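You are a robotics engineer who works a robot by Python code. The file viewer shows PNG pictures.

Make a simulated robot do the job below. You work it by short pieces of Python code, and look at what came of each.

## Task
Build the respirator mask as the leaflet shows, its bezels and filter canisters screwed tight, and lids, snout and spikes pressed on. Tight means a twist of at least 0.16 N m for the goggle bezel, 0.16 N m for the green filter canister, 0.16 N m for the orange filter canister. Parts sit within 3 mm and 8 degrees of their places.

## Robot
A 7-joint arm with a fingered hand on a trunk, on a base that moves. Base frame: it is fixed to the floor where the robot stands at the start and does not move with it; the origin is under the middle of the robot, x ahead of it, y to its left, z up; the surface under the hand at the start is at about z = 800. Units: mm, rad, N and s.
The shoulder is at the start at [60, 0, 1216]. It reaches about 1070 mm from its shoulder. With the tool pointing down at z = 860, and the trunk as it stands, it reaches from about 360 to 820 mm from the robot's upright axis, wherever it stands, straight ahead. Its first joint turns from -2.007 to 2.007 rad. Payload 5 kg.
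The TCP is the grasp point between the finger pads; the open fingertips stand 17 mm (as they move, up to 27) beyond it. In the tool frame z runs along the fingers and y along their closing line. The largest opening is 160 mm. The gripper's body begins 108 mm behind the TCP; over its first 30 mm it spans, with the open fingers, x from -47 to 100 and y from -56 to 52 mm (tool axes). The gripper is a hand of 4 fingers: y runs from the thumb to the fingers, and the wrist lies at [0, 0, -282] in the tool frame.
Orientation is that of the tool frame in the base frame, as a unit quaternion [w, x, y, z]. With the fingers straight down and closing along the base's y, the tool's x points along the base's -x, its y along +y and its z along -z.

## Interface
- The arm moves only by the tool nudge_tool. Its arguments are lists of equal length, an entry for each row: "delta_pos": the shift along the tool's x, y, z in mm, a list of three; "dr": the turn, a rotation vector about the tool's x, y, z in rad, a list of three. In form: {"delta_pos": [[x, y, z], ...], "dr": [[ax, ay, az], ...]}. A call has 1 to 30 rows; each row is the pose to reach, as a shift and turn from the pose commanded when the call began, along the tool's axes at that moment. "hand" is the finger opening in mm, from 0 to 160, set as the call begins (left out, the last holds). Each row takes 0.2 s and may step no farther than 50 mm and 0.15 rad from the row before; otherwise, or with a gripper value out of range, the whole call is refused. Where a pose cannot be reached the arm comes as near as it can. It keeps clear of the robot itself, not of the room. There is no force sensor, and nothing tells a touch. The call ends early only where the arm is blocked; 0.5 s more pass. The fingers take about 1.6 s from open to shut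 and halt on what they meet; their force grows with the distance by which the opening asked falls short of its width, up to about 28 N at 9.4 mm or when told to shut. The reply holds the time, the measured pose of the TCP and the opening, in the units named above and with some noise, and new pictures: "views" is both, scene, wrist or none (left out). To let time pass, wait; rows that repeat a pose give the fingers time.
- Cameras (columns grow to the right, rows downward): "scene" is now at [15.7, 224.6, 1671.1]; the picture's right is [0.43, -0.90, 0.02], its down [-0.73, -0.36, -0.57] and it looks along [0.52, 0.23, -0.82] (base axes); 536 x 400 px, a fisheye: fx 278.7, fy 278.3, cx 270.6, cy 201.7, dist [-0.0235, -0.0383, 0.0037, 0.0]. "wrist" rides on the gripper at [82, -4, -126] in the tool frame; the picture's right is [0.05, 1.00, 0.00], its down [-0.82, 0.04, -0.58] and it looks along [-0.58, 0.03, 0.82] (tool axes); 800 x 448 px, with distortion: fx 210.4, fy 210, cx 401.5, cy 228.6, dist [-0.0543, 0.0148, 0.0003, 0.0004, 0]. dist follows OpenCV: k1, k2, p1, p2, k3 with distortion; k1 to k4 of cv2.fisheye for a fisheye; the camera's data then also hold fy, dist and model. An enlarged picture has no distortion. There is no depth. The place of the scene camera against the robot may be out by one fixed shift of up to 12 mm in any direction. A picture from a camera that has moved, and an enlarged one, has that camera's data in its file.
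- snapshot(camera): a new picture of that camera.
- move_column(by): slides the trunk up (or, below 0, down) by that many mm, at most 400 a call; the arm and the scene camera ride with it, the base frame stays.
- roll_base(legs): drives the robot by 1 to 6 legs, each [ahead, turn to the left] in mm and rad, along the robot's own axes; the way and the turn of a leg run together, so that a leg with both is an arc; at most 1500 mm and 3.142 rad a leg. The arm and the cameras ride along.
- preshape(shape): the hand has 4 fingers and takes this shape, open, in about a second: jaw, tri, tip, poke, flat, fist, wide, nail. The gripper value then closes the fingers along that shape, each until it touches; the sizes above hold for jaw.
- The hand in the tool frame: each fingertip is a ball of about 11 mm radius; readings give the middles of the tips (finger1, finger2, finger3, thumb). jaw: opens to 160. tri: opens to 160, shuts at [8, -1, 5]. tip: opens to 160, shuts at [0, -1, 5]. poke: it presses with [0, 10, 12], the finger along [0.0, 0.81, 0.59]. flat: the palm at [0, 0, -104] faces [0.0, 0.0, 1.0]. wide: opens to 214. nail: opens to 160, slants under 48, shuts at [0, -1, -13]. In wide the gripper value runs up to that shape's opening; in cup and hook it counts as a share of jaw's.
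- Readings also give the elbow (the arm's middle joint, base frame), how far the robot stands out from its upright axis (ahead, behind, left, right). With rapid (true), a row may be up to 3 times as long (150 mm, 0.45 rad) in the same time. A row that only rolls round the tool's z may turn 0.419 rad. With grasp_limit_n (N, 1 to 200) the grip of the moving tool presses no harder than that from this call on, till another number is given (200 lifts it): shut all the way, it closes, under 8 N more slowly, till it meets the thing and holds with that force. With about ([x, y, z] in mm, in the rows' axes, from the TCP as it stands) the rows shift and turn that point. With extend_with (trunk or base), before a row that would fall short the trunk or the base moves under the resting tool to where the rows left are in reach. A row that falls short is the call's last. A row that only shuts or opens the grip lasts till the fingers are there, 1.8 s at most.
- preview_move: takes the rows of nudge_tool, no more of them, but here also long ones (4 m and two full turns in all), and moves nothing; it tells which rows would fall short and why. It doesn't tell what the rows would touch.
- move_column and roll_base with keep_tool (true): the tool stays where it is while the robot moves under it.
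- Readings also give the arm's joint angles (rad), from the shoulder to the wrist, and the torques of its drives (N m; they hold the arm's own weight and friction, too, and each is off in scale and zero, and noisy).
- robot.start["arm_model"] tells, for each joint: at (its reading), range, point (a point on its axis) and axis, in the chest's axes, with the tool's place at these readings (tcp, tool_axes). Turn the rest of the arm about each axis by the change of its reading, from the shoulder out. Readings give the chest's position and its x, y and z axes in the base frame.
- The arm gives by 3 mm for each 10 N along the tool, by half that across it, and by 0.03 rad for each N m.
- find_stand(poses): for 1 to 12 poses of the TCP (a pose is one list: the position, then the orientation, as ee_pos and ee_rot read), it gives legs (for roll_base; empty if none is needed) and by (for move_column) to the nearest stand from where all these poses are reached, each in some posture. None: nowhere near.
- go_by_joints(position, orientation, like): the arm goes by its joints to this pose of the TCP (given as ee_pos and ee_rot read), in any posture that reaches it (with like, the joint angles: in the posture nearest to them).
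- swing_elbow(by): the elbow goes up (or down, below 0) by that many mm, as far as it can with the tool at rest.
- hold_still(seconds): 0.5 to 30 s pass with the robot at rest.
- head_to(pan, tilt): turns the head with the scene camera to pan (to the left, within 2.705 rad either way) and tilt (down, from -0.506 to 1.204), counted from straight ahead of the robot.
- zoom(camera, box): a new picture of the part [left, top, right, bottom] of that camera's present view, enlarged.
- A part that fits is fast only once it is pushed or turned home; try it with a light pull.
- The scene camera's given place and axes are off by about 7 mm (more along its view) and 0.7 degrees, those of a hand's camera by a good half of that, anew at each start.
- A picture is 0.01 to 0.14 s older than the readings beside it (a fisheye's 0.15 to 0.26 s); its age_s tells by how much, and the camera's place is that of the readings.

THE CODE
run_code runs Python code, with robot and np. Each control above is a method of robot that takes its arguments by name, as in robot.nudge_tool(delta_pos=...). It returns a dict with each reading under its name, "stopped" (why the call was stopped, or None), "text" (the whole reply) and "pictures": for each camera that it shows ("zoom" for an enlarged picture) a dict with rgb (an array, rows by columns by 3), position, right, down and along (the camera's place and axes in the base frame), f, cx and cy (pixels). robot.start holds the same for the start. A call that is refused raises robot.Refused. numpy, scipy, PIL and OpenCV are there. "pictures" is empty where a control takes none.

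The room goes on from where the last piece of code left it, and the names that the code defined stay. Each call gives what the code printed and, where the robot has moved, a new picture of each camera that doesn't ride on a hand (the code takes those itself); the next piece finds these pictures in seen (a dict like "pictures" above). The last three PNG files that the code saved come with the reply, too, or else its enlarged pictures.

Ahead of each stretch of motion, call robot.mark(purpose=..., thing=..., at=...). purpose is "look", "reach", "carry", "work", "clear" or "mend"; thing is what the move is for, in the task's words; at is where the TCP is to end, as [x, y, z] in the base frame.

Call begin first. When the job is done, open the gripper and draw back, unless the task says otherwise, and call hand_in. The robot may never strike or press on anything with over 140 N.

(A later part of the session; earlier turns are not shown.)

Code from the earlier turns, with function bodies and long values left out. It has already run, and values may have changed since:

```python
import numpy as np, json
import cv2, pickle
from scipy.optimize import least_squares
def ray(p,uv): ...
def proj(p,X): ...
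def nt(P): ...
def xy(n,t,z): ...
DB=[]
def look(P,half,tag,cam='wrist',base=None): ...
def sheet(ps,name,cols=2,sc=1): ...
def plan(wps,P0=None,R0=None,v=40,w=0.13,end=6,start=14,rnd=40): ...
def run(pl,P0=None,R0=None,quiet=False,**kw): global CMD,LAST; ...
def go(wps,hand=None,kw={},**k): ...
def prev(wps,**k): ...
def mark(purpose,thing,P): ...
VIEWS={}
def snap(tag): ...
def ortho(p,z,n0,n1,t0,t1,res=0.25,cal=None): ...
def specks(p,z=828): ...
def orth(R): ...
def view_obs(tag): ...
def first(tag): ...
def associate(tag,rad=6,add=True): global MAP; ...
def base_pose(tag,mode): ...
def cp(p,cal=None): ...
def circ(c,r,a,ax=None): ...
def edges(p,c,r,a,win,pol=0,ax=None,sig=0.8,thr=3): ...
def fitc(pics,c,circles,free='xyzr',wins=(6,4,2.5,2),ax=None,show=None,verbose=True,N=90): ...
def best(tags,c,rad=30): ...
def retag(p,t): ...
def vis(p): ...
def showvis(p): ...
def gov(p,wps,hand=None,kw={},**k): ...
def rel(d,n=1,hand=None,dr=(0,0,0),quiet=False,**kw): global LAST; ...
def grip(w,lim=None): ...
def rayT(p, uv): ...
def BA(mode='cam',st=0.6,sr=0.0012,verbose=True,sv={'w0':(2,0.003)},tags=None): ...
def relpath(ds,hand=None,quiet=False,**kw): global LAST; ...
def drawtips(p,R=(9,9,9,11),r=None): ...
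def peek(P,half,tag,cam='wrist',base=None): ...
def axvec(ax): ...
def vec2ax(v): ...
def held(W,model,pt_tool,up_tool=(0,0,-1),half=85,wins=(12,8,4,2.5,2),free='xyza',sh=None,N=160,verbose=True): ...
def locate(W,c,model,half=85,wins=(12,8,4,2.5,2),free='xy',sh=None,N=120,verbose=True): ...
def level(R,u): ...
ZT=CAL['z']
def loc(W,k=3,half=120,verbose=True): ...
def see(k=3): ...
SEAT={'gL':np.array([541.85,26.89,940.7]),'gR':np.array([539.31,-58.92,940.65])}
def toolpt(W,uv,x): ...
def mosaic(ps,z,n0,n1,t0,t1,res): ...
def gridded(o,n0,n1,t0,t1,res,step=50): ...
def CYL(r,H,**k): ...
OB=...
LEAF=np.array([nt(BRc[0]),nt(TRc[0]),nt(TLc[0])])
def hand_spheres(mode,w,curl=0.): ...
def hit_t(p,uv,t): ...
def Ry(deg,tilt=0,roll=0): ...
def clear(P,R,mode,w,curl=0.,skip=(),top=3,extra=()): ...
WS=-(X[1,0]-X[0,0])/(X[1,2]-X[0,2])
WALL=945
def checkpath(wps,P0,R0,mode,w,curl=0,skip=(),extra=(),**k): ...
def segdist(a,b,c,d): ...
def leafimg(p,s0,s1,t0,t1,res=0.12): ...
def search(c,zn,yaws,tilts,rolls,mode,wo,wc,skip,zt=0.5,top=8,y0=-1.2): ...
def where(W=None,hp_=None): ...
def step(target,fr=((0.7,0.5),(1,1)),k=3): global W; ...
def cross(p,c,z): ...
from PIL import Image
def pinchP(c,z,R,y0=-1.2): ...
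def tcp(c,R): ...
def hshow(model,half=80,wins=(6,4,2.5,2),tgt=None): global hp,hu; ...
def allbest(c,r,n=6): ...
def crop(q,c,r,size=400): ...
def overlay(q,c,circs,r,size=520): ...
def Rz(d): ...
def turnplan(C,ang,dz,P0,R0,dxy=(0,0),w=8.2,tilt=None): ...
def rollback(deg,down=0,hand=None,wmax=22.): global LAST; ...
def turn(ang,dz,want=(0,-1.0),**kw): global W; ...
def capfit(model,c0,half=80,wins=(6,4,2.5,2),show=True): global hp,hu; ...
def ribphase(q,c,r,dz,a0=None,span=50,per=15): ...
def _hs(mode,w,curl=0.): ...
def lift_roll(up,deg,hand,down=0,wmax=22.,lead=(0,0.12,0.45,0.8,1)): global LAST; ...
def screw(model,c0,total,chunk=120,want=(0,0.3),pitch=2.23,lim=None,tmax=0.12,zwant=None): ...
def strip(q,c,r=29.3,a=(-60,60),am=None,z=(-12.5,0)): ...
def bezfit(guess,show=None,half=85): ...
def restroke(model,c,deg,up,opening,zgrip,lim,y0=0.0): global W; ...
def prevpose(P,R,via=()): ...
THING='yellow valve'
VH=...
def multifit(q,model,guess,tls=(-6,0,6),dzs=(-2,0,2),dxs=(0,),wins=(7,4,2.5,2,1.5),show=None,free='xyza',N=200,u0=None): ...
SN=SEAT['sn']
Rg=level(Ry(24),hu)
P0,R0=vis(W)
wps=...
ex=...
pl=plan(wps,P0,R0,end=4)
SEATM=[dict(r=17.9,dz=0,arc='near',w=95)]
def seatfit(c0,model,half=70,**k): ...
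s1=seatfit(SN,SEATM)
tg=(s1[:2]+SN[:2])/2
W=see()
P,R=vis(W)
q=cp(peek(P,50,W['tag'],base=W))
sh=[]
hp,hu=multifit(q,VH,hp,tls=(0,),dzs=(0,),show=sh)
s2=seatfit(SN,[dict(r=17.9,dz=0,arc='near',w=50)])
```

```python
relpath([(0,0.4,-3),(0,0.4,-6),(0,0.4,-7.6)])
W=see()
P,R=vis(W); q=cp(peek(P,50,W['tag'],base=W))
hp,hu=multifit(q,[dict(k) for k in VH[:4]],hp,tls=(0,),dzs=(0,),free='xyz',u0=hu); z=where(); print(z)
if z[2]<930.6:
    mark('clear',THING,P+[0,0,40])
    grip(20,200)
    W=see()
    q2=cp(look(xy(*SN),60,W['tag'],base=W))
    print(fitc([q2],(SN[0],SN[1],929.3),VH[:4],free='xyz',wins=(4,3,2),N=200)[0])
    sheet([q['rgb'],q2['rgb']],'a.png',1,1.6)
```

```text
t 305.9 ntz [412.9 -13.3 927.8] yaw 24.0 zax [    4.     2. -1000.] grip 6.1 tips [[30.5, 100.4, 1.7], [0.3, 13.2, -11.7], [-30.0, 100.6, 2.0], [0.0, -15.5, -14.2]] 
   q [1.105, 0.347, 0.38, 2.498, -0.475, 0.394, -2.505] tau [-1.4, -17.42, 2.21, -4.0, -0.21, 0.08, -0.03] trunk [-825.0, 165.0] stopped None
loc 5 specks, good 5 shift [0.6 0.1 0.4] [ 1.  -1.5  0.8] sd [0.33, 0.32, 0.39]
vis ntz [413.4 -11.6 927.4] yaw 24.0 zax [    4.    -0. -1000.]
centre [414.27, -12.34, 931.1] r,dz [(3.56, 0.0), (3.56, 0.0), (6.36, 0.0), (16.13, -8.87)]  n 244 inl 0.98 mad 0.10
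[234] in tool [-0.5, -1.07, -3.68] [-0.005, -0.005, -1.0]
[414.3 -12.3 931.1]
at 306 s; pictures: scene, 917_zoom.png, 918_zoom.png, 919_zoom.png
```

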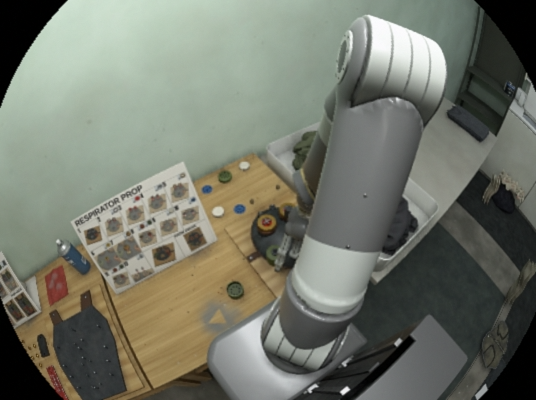

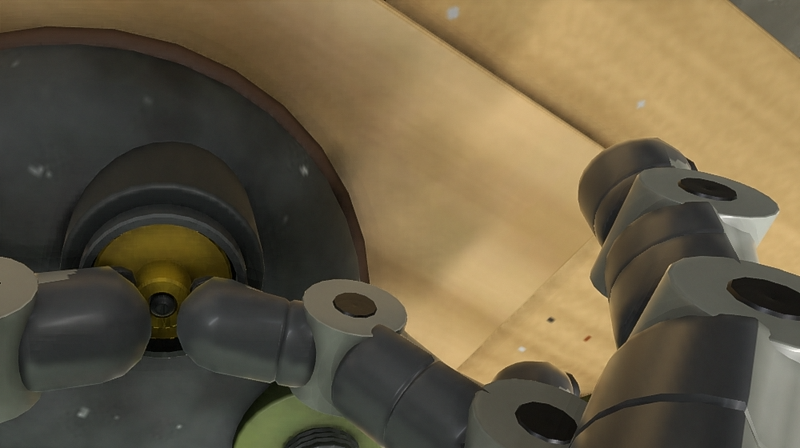

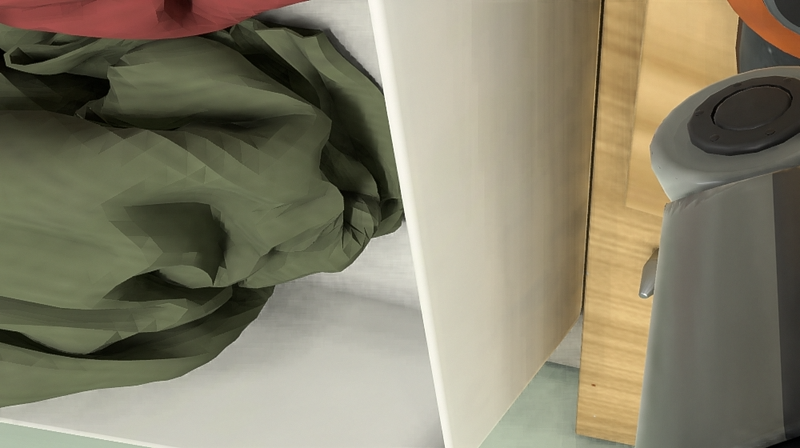

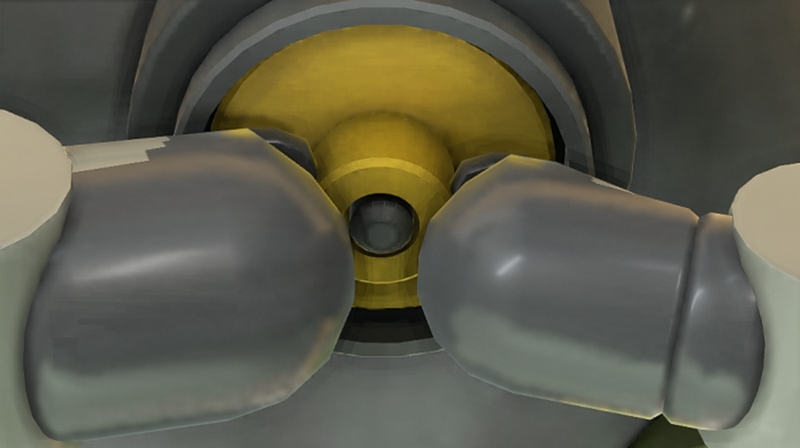

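```python
mark('clear',THING,P+[0,0,40])
grip(22,200)
W=see()
q2=cp(look(xy(*SN),60,W['tag'],base=W))
P,R=vis(W)
hp,hu=multifit(q2,VH[:4],R.T@(xy(SN[0],SN[1],929.5)-P),tls=(0,),dzs=(-1.5,0,1.5),free='xyz'); print(where())
Image.fromarray(q2['rgb']).resize((1600,896),Image.LANCZOS).save('a.png')
```

```text
t 307.4 ntz [412.9 -13.5 927.8] yaw 24.0 zax [    4.     2. -1000.] grip 21.6 tips [[30.0, 123.9, -12.7], [0.4, 21.1, -12.0], [-29.3, 119.1, -10.0], [0.0, -23.9, -14.0]] 
   q [1.103, 0.347, 0.38, 2.498, -0.476, 0.393, -2.505] tau [-1.12, -17.79, 2.56, -3.92, -0.13, 0.01, -0.04] trunk [-825.0, 165.0] stopped None
loc 12 specks, good 12 shift [0.7 0.1 0.3] [ 1.  -1.2  1. ] sd [0.3, 0.28, 0.35]
vis ntz [413.5 -11.8 927.3] yaw 24.1 zax [    4.    -1. -1000.]
centre [414.55, -12.65, 929.86] r,dz [(3.56, 0.0), (3.56, 0.0), (6.36, 0.0), (16.13, -8.87)]  n 215 inl 0.95 mad 0.11
[194, 194, 194] in tool [-0.65, -1.21, -2.6] [-0.0, 0.0, -1.0]
[414.6 -12.6 929.9]
at 307 s; pictures: scene, a.png
```

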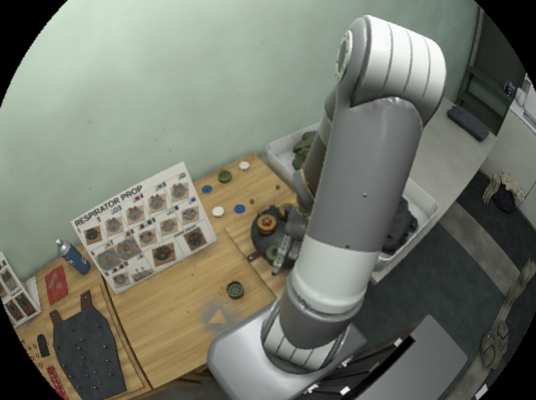

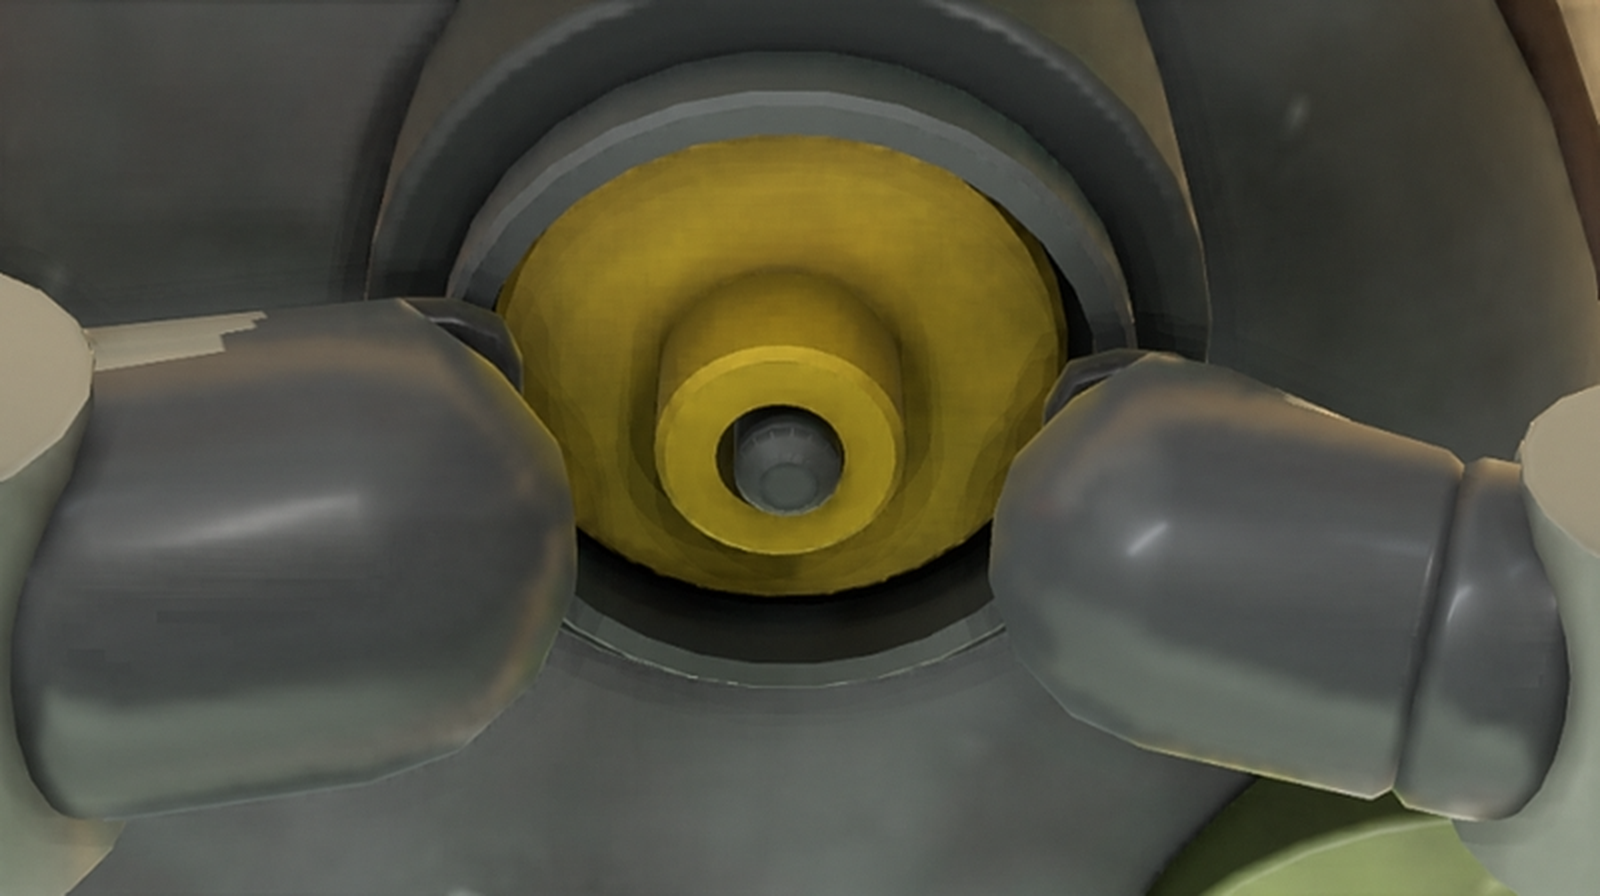

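```python
def views(c,r,n=6,frac=0.7):
    out=[]
    for p in DB:
        if p.get('cam')!='wrist': continue
        q=cp(p)
        if (xy(*c)-q['position'])@q['along']<=0: continue
        U=proj(q,circ(xy(*c),r,np.linspace(0,6.28,16),np.zeros(2))); H,Wd=q['rgb'].shape[:2]
        f=((U>2).all(1)&(U[:,0]<Wd-2)&(U[:,1]<H-2)).mean()
        if f>=frac: out.append((np.ptp(U,axis=0).max()*f**3,p['tag'],q))
    out.sort(key=lambda x:-x[0]); s_=set(); o=[]
    for s,t,q in out:
        if t not in s_: s_.add(t); o.append((s,t,q))
    print([(round(s),t,nt(q['position']).round().tolist()) for s,t,q in o[:n]])
    return [q for s,t,q in o[:n]]
vs=views((893,235,ZT+16),24,5); vo=views((892,153,ZT+30),26,5); vl=views((905,372,ZT+12),29,5,0.3)
ims=[overlay(q,(893,235,ZT+16),[(24,ZT),(24,ZT+16),(15,ZT+32)],36,400) for q in vs]+[np.zeros((400,400,3),np.uint8)]*(5-len(vs))
ims+=[overlay(q,(892,153,ZT+18),[(26,ZT),(26,ZT+35)],40,400) for q in vo]+[np.zeros((400,400,3),np.uint8)]*(5-len(vo))
ims+=[overlay(q,(905,372,ZT+9),[(29,ZT),(29,ZT+17)],40,400) for q in vl]
sheet(ims,'a.png',5,1)
```

```text
[(480, 'w99', [702.0, -34.0, 1023.0]), (284, 'w16', [704.0, -124.0, 999.0]), (166, 'w22', [888.0, 110.0, 987.0]), (109, 'w2', [634.0, -10.0, 1140.0]), (106, 'w1', [531.0, -13.0, 1290.0])]
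[(354, 'w99', [702.0, -34.0, 1023.0]), (217, 'w16', [704.0, -124.0, 999.0]), (123, 'w2', [634.0, -10.0, 1140.0]), (116, 'w1', [531.0, -13.0, 1290.0]), (81, 'w0', [345.0, -317.0, 1292.0])]
[(119, 'w16', [704.0, -124.0, 999.0]), (113, 'w99', [702.0, -34.0, 1023.0]), (101, 'w0', [345.0, -317.0, 1292.0])]
at 307 s; pictures: a.png
```

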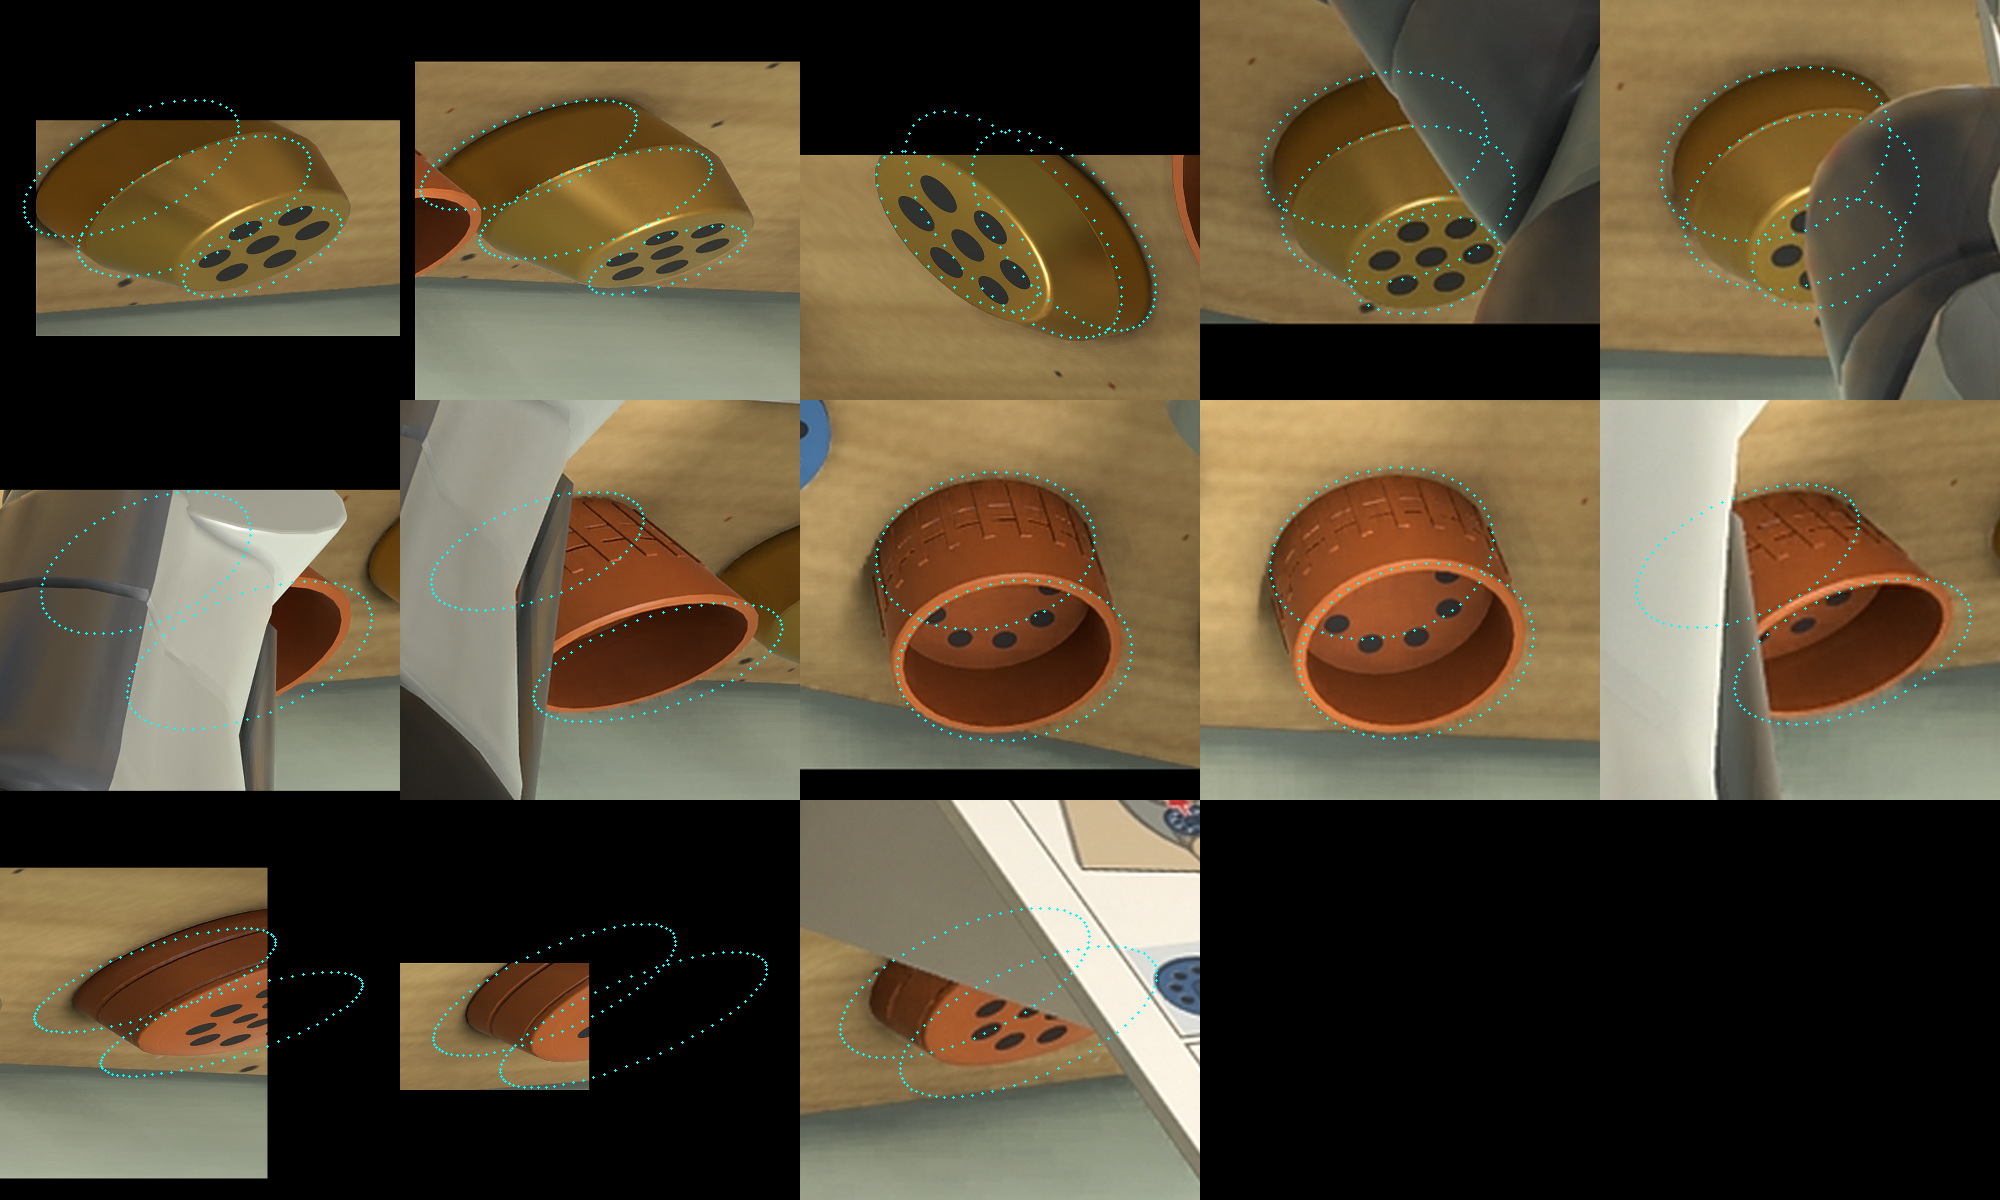

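```python
def blobs(q,thr=70,amin=12):
    g=q['rgb'].astype(float); m=((g.max(2)<thr)&(np.ptp(g,axis=2)<22)).astype(np.uint8)
    n,lab,st,cen=cv2.connectedComponentsWithStats(m)
    return [cen[i] for i in range(1,n) if amin<st[i,4]<9000]
def nearblob(q,X,**k):
    u=proj(q,X)[0]; b=np.array(blobs(q,**k)); i=np.argmin(np.linalg.norm(b-u,axis=1)); return b[i],np.linalg.norm(b[i]-u)
X=xy(893,235,ZT+31); obs=[]
for q in vs[:4]:
    b,d=nearblob(q,X); print(b,d); obs.append((q,b))
r_=least_squares(lambda x:np.concatenate([proj(q,x)[0]-b for q,b in obs]),X); cSn=nt(r_.x); print(cSn,cSn[2]-ZT,r_.fun.round(1))
sh=[]
c_,cs_,_=fitc(vs[:4],cSn,[dict(r=23.5,dz=-14.5,fz=True,fr=True,arc='near',w=80,thr=2),dict(r=23.5,dz=ZT-cSn[2],fr=True,arc='near',w=70,only=[0,1,2,3]),dict(r=15.5,dz=-0.5,arc='far',w=70,fr=True)],free='',wins=(6,4,2.5),show=sh)
cO,csO,_=fitc(vo[1:5],(891.5,151.5,ZT+32.5),[dict(r=25.8,dz=0,arc='far',w=80),dict(r=23.3,dz=0,arc='all')],free='xyzr',wins=(6,4,2.5),show=sh)
sheet(sh,'a.png',4,0.9)
sheet([VIEWS['w22']['rgb'],VIEWS['w99']['rgb'],VIEWS['w16']['rgb'],VIEWS['w21']['rgb']],'b.png',2,1.2)
```

```text
[470.4 258.1] 19.506522296216122
[310.  234.8] 10.546443667896389
[322.9 158. ] 9.110406052986479
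[711.  416.1] 4.830452962161112
[892.  236.9 868.7] 30.13336054017327 [ 0.2 -0.  -0.4  0.2  0.   0.1  0.1  0.1]
centre [892.01, 236.9, 868.72] r,dz [(23.95, -14.75), (23.91, -30.13), (16.75, -0.5)]  n 340 inl 0.76 mad 0.31
centre [893.57, 152.57, 870.51] r,dz [(23.2, 0.0), (23.2, 0.0)]  n 489 inl 0.98 mad 0.09
at 307 s; pictures: a.png, b.png
```

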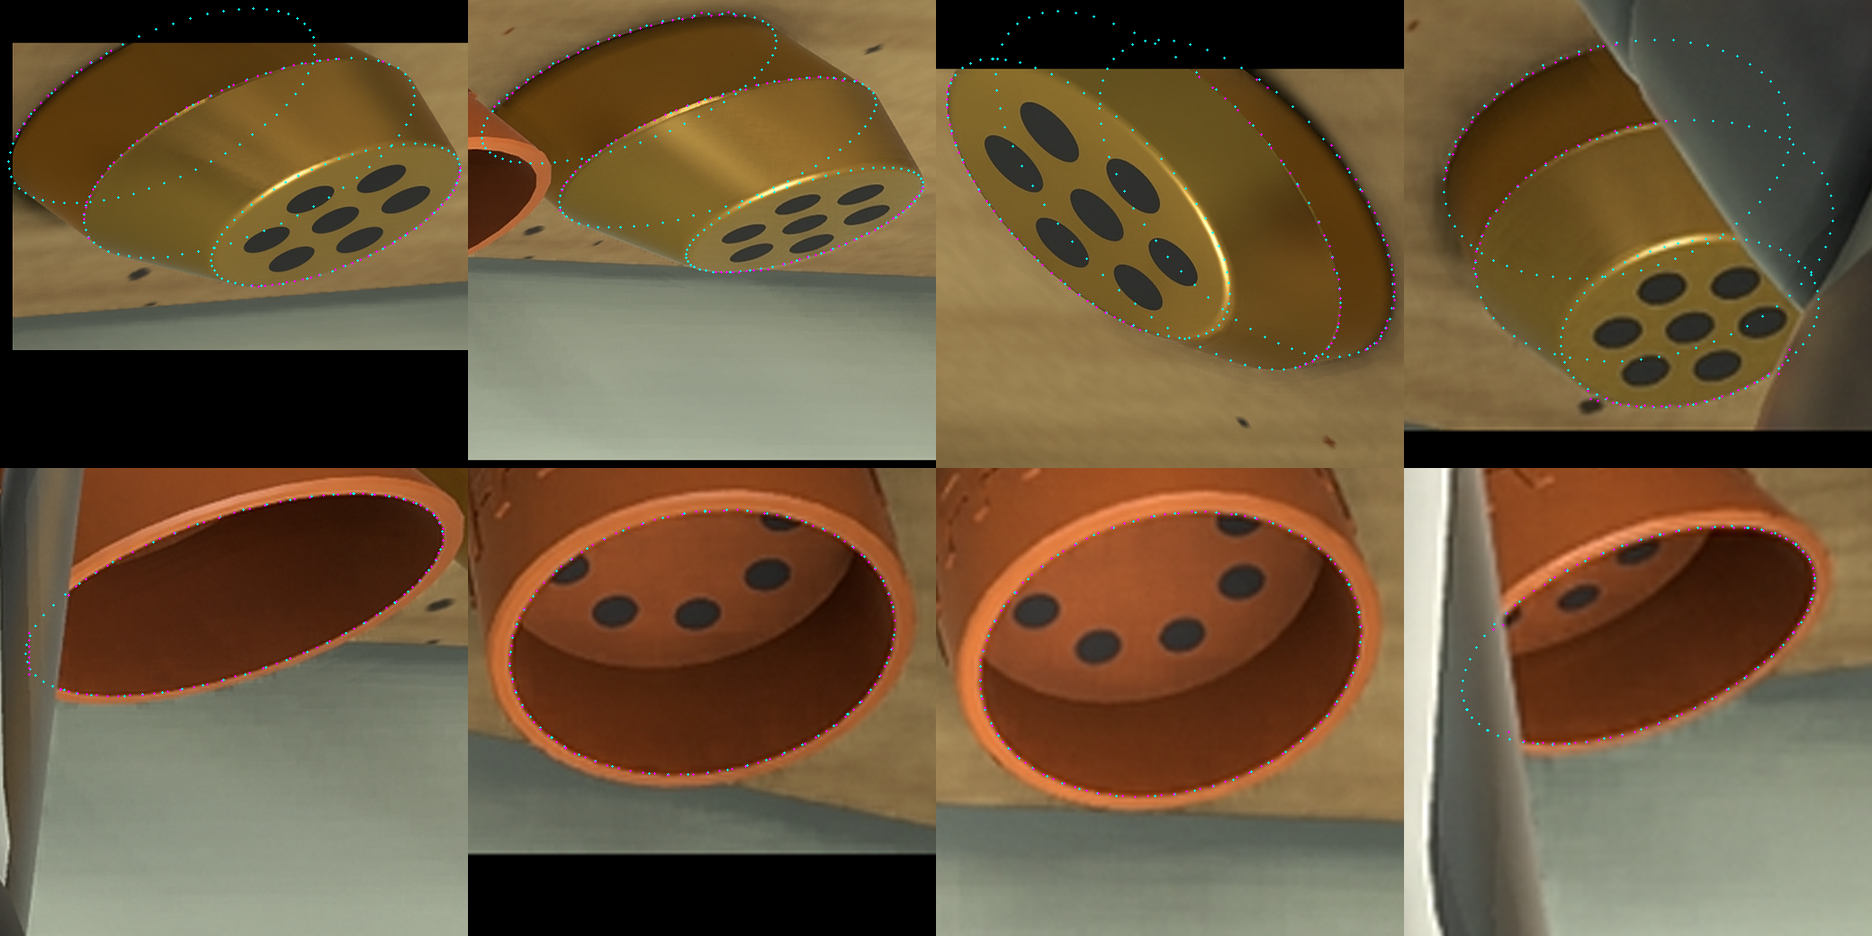

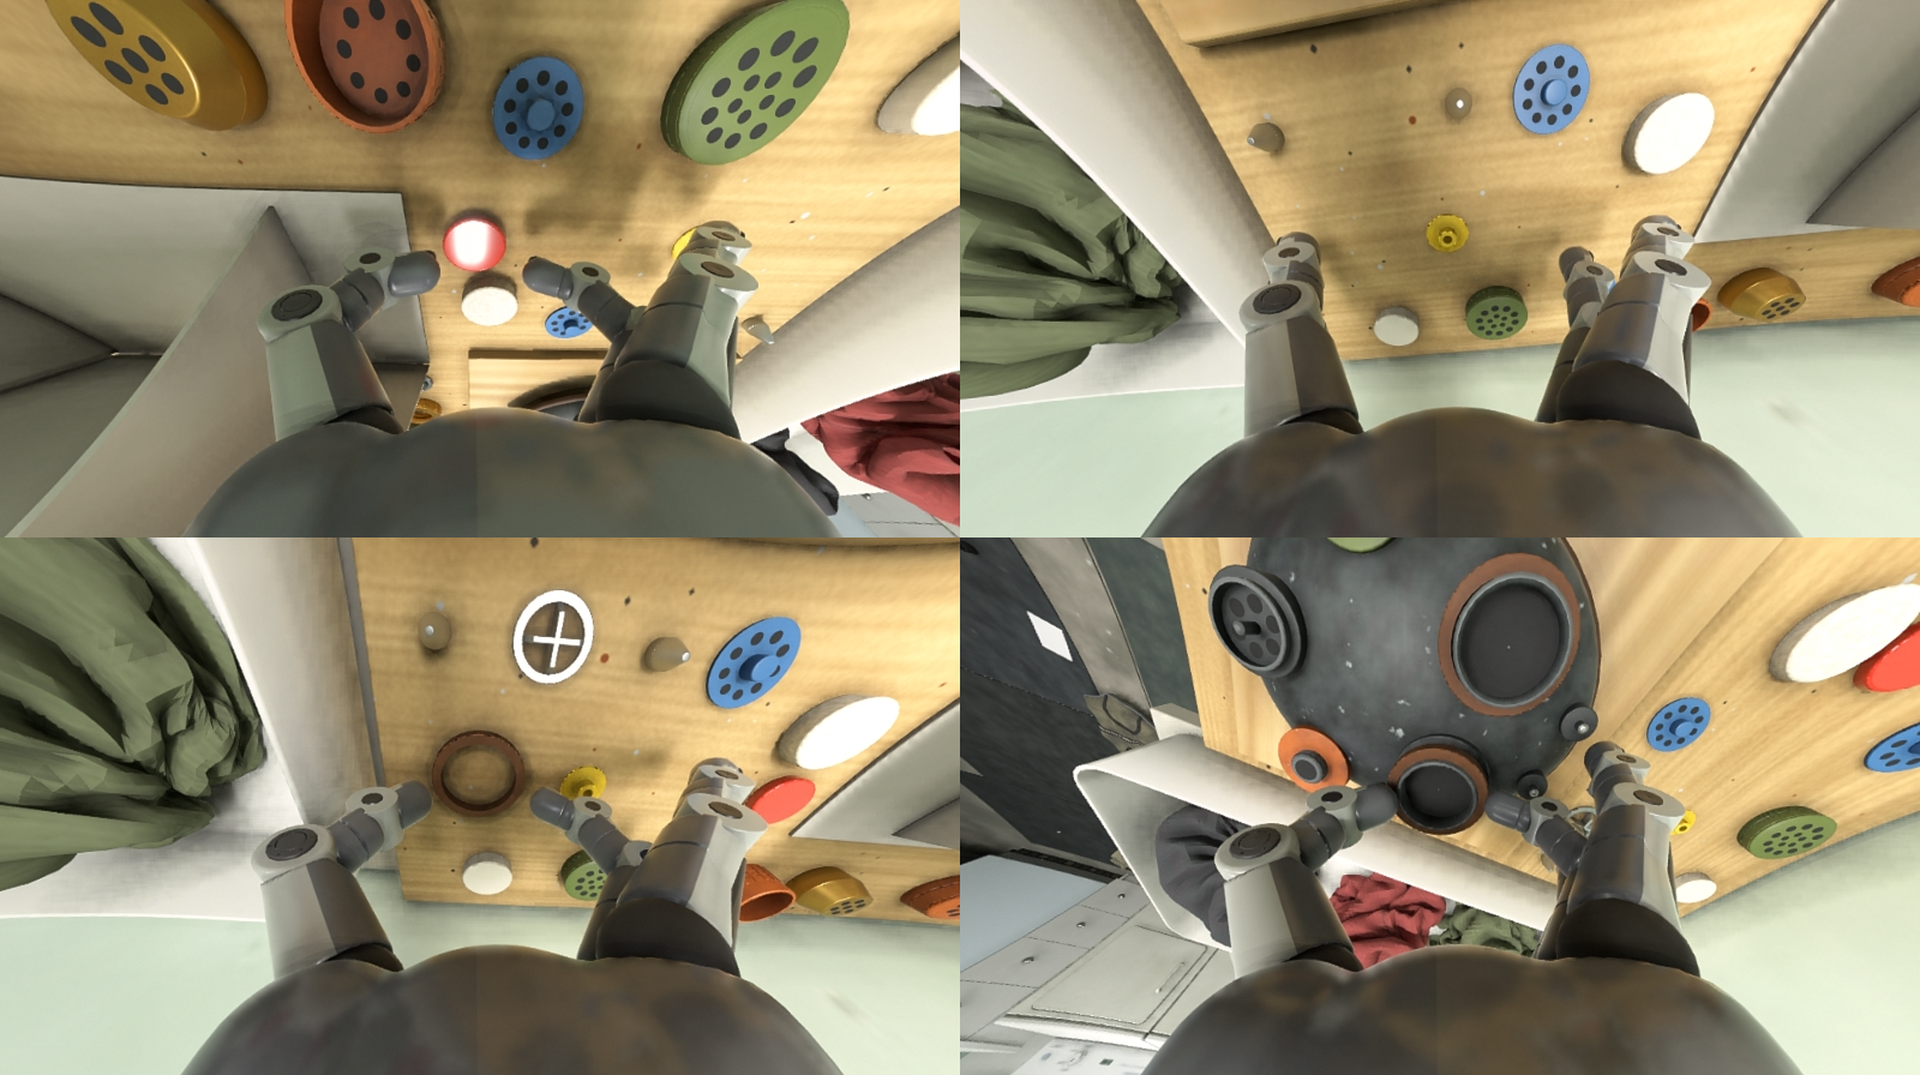

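```python
vg=views((880,-8.8,ZT+14),29,5)
X=xy(880,-8.8,ZT+17); obs=[]
for q in vg[:4]:
    b,d=nearblob(q,X); obs.append((q,b)); print(round(d,1),end=' ')
r_=least_squares(lambda x:np.concatenate([proj(q,x)[0]-b for q,b in obs]),X); cGl=nt(r_.x); print(cGl,cGl[2]-ZT,r_.fun.round(1))
ims=[overlay(q,cGl,[(29,ZT),(29,cGl[2]-2),(1,cGl[2])],42,500) for q in vg[:4]]
ims+=[overlay(q,(899,380,ZT+9),[(29,ZT),(29,cGl[2]-2),(1,cGl[2])],42,500) for q in vl]
sheet(ims,'a.png',4,0.9)
print(WALL,WS,[nt(x).round().tolist() if False else np.round(x).tolist() for x in LEAF])
```

```text
[(337, 'w99', [702.0, -34.0, 1023.0]), (312, 'w19', [529.0, 29.0, 1086.0]), (276, 'w22', [888.0, 110.0, 987.0]), (201, 'w3', [720.0, -12.0, 1024.0]), (193, 'w6', [720.0, -13.0, 990.0])]
25.0 20.8 35.8 37.7 [884.8  -9.  849.7] 11.100092419051748 [ -3.2  19.7  11.2  -2.4  -7.4  -0.5  -5.2 -39.5]
945 0.3366730748917778 [[639.0, 168.0, 844.0], [789.0, 161.0, 1103.0], [807.0, 580.0, 1102.0]]
at 307 s; pictures: a.png
```

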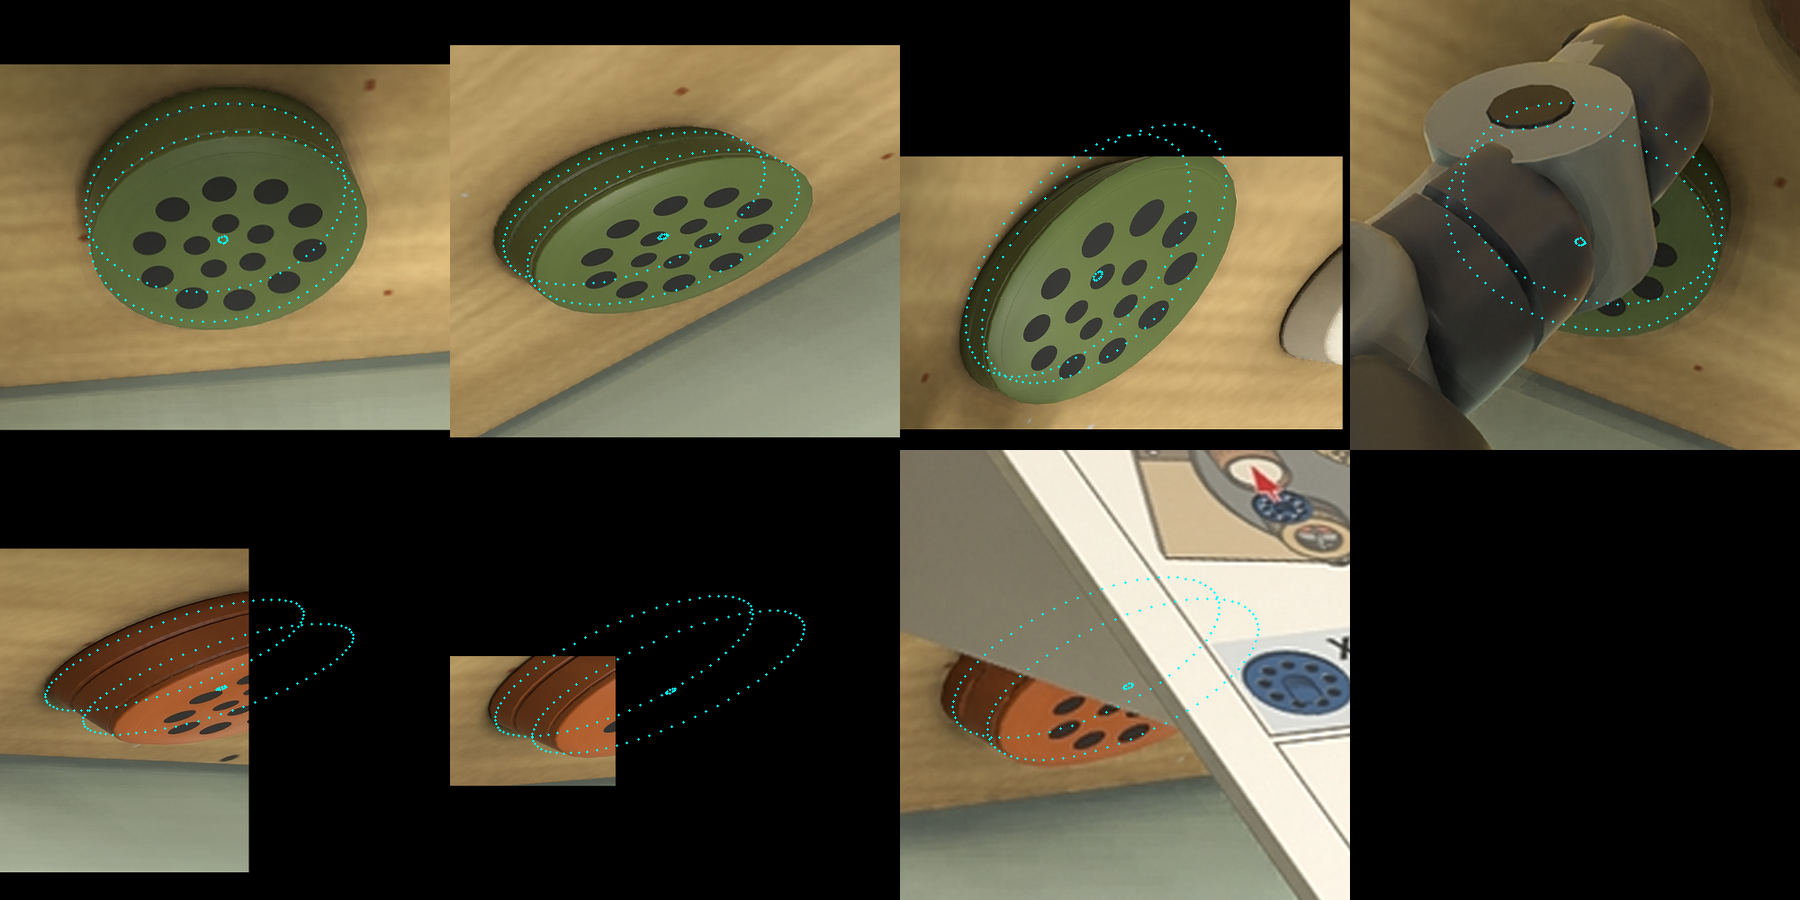

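```python
def ringfit(qs,c,radii,free='xyz',rfree=False,rmax=21,thr=70,ax=None,verbose=True):
    c=np.array(c,float); radii=np.array(radii,float); obs=[]
    for q in qs:
        for b in blobs(q,thr):
            d=ray(q,b); d=np.ravel(d); o=q['position']
            X=nt(o+d*(c[2]-o[2])/d[2])
            if np.hypot(*(X[:2]-c[:2]))<rmax: obs.append((o,d))
    def un(x):
        c2=c.copy(); i=0
        for j,ch in enumerate('xyz'):
            if ch in free: c2[j]+=x[i]; i+=1
        a=np.zeros(2)
        if 'a' in free: a=x[i:i+2]/50; i+=2
        return c2,(radii+x[i:i+len(radii)] if rfree else radii),a,i+(len(radii) if rfree else 0)
    def f(x):
        c2,rr,a,_=un(x); C=xy(*c2); nrm=axvec(a+(0 if ax is None else ax)); out=[]
        for o,d in obs:
            X=o+d*((C-o)@nrm)/(d@nrm); r=np.linalg.norm(X-C); out.append(r-rr[np.argmin(abs(r-rr))])
        return np.array(out)
    n=un(np.zeros(20))[3]
    s=least_squares(f,np.zeros(n),loss='soft_l1',f_scale=1.0); s=least_squares(f,s.x,loss='cauchy',f_scale=0.2)
    c2,rr,a,_=un(s.x)
    if verbose: print('ring',c2.round(2).tolist(),rr.round(2).tolist(),'n',len(obs),'mad %.2f'%np.median(abs(s.fun)),'max %.2f'%abs(s.fun).max())
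    return c2,rr,a+(0 if ax is None else ax)
cGl,LR,_=ringfit(vg[:3],(880,-8.8,ZT+18),(7,16.5),rfree=True)
print(cGl[2]-ZT)
sh=[]; c_,cs_,_=fitc(vg[:3],cGl,[dict(r=28.8,dz=ZT-cGl[2],arc='near',w=80,fr=True),dict(r=28.3,dz=-2.5,fz=True,fr=True,arc='far',w=80)],free='',wins=(8,5,3),show=sh)
best_=None
for n0 in range(890,912,3):
    for t0 in range(370,392,3):
        c2,_,_=ringfit([vl[0],vl[2]],(n0,t0,cGl[2]),LR,free='xy',verbose=False)
        s=sum(min(abs(np.hypot(*(nt(q['position']+np.ravel(ray(q,b))*(c2[2]-q['position'][2])/np.ravel(ray(q,b))[2])[:2]-c2[:2]))-LR))<0.6 for q in (vl[0],vl[2]) for b in blobs(q))
        if best_ is None or s>best_[0]: best_=(s,c2)
print(best_); cOl=best_[1]
sheet(sh+[overlay(q,cOl,[(cs_[0]['r'],ZT),(cs_[1]['r'],cOl[2]+cs_[1]['dz']),(LR[0],cOl[2]),(LR[1],cOl[2])],45,520) for q in vl],'a.png',3,1)
```

```text
ring [879.71, -8.76, 856.8] [6.99, 16.97] n 45 mad 0.03 max 0.11
18.22116274667428
centre [879.71, -8.76, 856.8] r,dz [(28.57, -18.22), (28.74, -2.1)]  n 231 inl 0.83 mad 0.37
(np.int64(12), array([893.8, 373.7, 856.8]))
at 307 s; pictures: a.png
```

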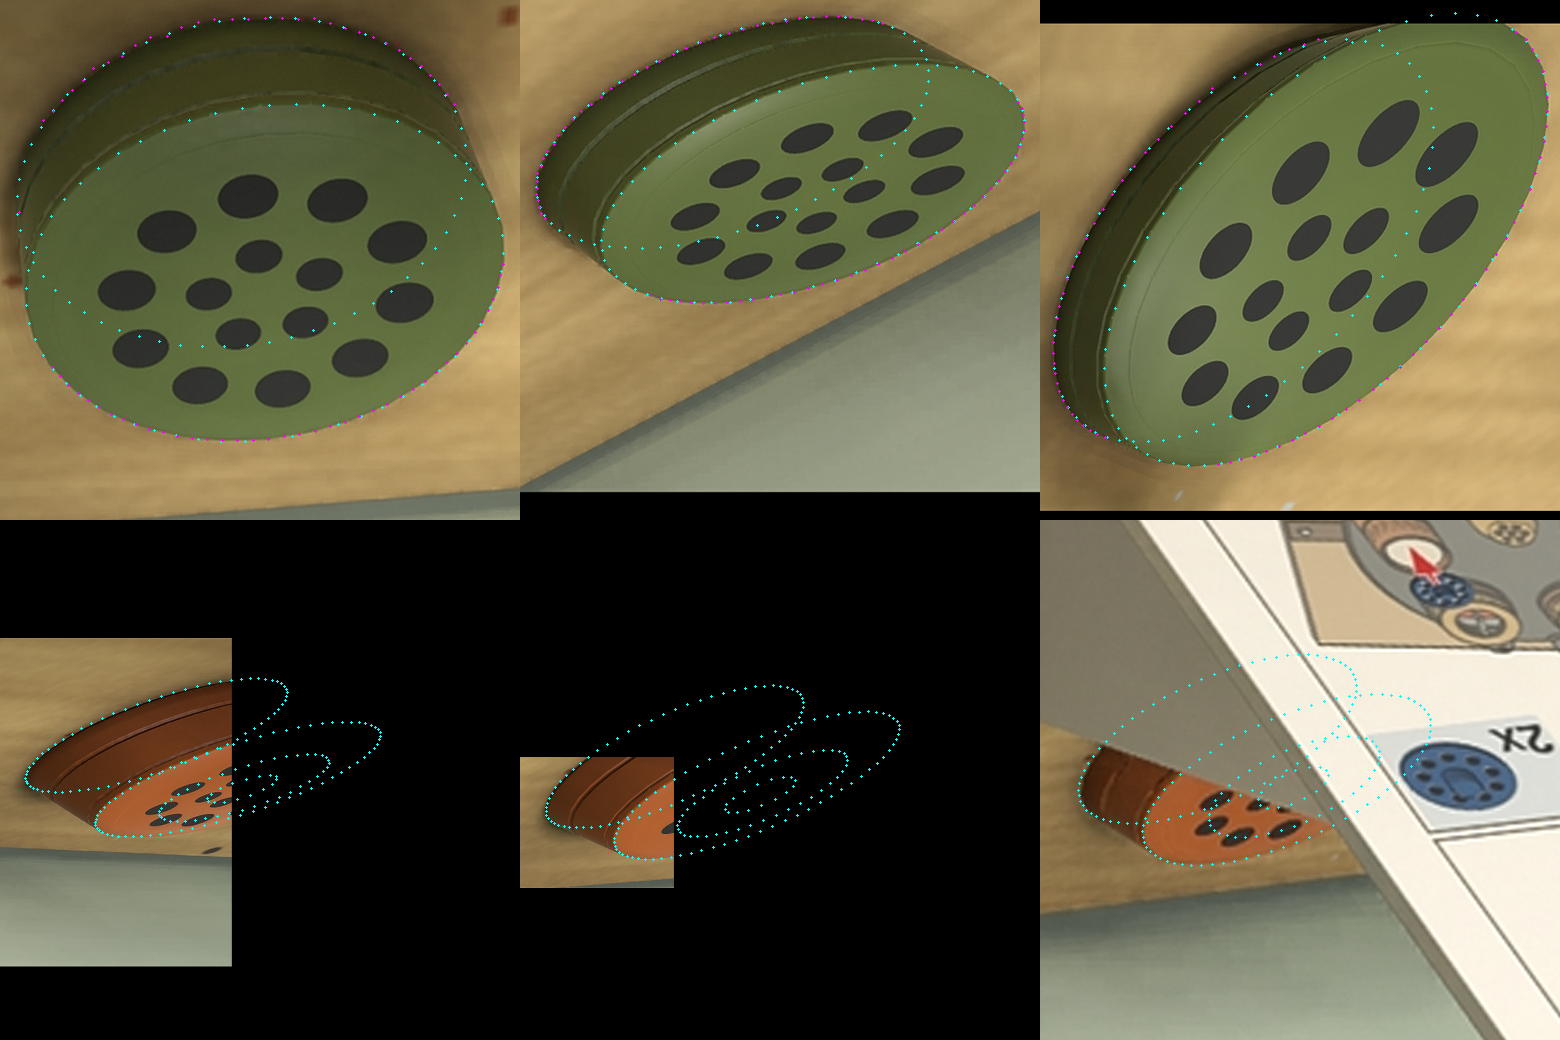

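```python
OB['glid']=[879.7,-8.8,28.8,856.8]; OB['olid']=[893.8,373.7,28.8,856.8]; OB['ocan']=[893.6,152.6,26.2,870.6]
OB['snout']=[892,236.9,24,854]; OB['snout2']=[892,236.9,20.5,861.5]; OB['snout3']=[892,236.9,17,868.7]
am_=robot.start['arm_model']; print(am_ if not isinstance(am_,dict) else {k:v for k,v in am_.items()})
def armclear(P,R,sh=np.array([178,213,1216.]),swings=(-25,0,25)):
    Wc=nt(P+R@np.array([0,0,-282.])); d=Wc-sh; L=np.linalg.norm(d); d/=L
    L1=L2=392.; a=L/2; h_=np.sqrt(max(L1**2-a*a,0)); up=np.array([0,0,1.])-d*d[2]; up/=np.linalg.norm(up); side=np.cross(d,up)
    u=LEAF[1]-LEAF[0];v=LEAF[2]-LEAF[1]; m=1e9
    for s_ in swings:
        E=sh+d*a+h_*(np.cos(np.radians(s_))*up+np.sin(np.radians(s_))*side)
        for f in np.linspace(0,1,25):
            X=Wc+(E-Wc)*f; r=55 if f==0 else 45
            s=np.clip((X-LEAF[0])@u/(u@u),0,1); tt=np.clip((X-LEAF[0])@v/(v@v),0,1); m=min(m,np.linalg.norm(X-LEAF[0]-s*u-tt*v)-r-3)
    return round(m,1),round(L),round(WALL+0.025*Wc[1]-Wc[0]-55,1)
SK=('snout','snout2','snout3')
res=[]
for y in range(-20,40,5):
    for tl in (0,3,5,7,10):
        for ro in (-4,0):
            R=Ry(y,tl,ro); 
            z=ZT+20.3+30*np.sin(np.radians(tl))+36*abs(np.sin(np.radians(ro)))
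            P=xy(892,236.9,z-5)-R@np.array([0,0,5.])
            a=clear(P,R,'jaw',56,0,skip=SK+('table',),top=2); ac=armclear(P,R)
            res.append((min(a[0][1],ac[0]),'jaw',y,tl,ro,a,ac))
for r_ in sorted(res,key=lambda x:-x[0])[:12]: print(r_[1:])
res=[]
for y in range(-30,50,5):
    for tl in (0,5,10,15):
        for ro in (-5,0,5):
            R=Ry(y,tl,ro); P=xy(892,236.9,ZT+9)-R@np.array([0,-1.2,0.5])
            a=clear(P,R,'nail',50,0,skip=SK+('table',),top=2); ac=armclear(P,R)
            res.append((min(a[0][1],ac[0]),'nail',y,tl,ro,a,ac))
for r_ in sorted(res,key=lambda x:-x[0])[:6]: print(r_[1:])
```

```text
{'at': [0.6812, 0.2508, 0.22445, 1.8024, -0.40666, 1.29695, -2.37627], 'range': [[-1.95477, 1.95477], [-0.31416, 2.70526], [-2.56563, 2.56563], [0.03491, 2.56563], [-2.86234, 2.86234], [-2.86234, 2.86234], [-3.00197, 3.00197]], 'point': [[60.3, -21.2, -102.6], [60.3, -23.1, -2.6], [82.7, -43.4, 109.4], [169.5, -107.2, 361.0], [286.3, -163.7, 337.4], [501.7, -261.6, 213.1], [501.8, -259.1, 143.2]], 'axis': [[-0.0002, 0.0191, -0.9998], [0.6297, 0.7767, 0.0146], [0.193, -0.1747, 0.9655], [0.4465, 0.8919, 0.0721], [0.8061, -0.366, -0.465], [0.6253, 0.6173, -0.4774], [0.0015, 0.0358, -0.9994]], 'slides': [False, False, False, False, False, False, False], 'tcp': [502.2, -251.5, -68.4], 'tool_axes': [[-1.0, 0.0002, -0.0015], [0.0001, 0.9994, 0.0358], [0.0015, 0.0358, -0.9994]]}
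('jaw', 25, 5, -4, [('thumb/ocan', 8.3), ('side/foot', 9.1)], (np.float64(22.0), 687, np.float64(35.2)))
('jaw', 25, 7, -4, [('thumb/ocan', 8.3), ('side/wedge', 8.7)], (np.float64(14.6), 678, np.float64(44.1)))
('jaw', 30, 7, 0, [('side/wedge', 7.3), ('side/foot', 7.8)], (np.float64(22.7), 688, np.float64(33.8)))
('jaw', 30, 5, -4, [('side/wedge', 6.5), ('side/foot', 7.8)], (np.float64(21.7), 687, np.float64(35.7)))
('jaw', 20, 7, -4, [('thumb/ocan', 6.4), ('side/foot', 10.9)], (np.float64(14.9), 679, np.float64(43.7)))
('jaw', 20, 3, -4, [('thumb/ocan', 6.3), ('palm/wall', 7.3)], (np.float64(27.3), 698, np.float64(25.2)))
('jaw', 20, 5, -4, [('thumb/ocan', 6.3), ('side/foot', 10.7)], (np.float64(22.6), 688, np.float64(34.5)))
('jaw', 25, 3, -4, [('palm/wall', 6.2), ('thumb/ocan', 8.4)], (np.float64(27.0), 697, np.float64(26.3)))
('jaw', 25, 5, 0, [('thumb/ocan', 6.0), ('palm/wall', 6.2)], (np.float64(26.2), 695, np.float64(26.3)))
('jaw', 25, 7, 0, [('thumb/ocan', 5.8), ('side/foot', 9.1)], (np.float64(21.4), 686, np.float64(35.3)))
('jaw', 25, 10, 0, [('thumb/ocan', 5.5), ('side/wedge', 8.1)], (np.float64(9.9), 673, np.float64(48.6)))
('jaw', 30, 3, -4, [('palm/wall', 5.4), ('side/foot', 7.7)], (np.float64(26.7), 696, np.float64(27.2)))
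('nail', -15, 5, 0, [('spare/wall', -8.8), ('cam/wedge', -7.2)], (np.float64(14.6), 697, np.float64(27.6)))
('nail', 15, 0, 0, [('thumb/ocan', -9.4), ('box/wall', -6.8)], (np.float64(23.3), 719, np.float64(4.3)))
('nail', -15, 5, 5, [('thumb/ocan', -9.8), ('cam/wedge', -9.8)], (np.float64(12.1), 690, np.float64(33.3)))
('nail', -10, 5, 0, [('thumb/ocan', -9.9), ('cam/wedge', -8.4)], (np.float64(14.4), 696, np.float64(28.1)))
('nail', 0, 5, -5, [('thumb/ocan', -10.1), ('spare/olid', -9.8)], (np.float64(12.6), 697, np.float64(29.1)))
('nail', 15, 10, -5, [('spare/olid', -10.1), ('thumb/ocan', -9.2)], (np.float64(-7.6), 667, np.float64(58.1)))
at 307 s; pictures: none, as the robot has not moved
```

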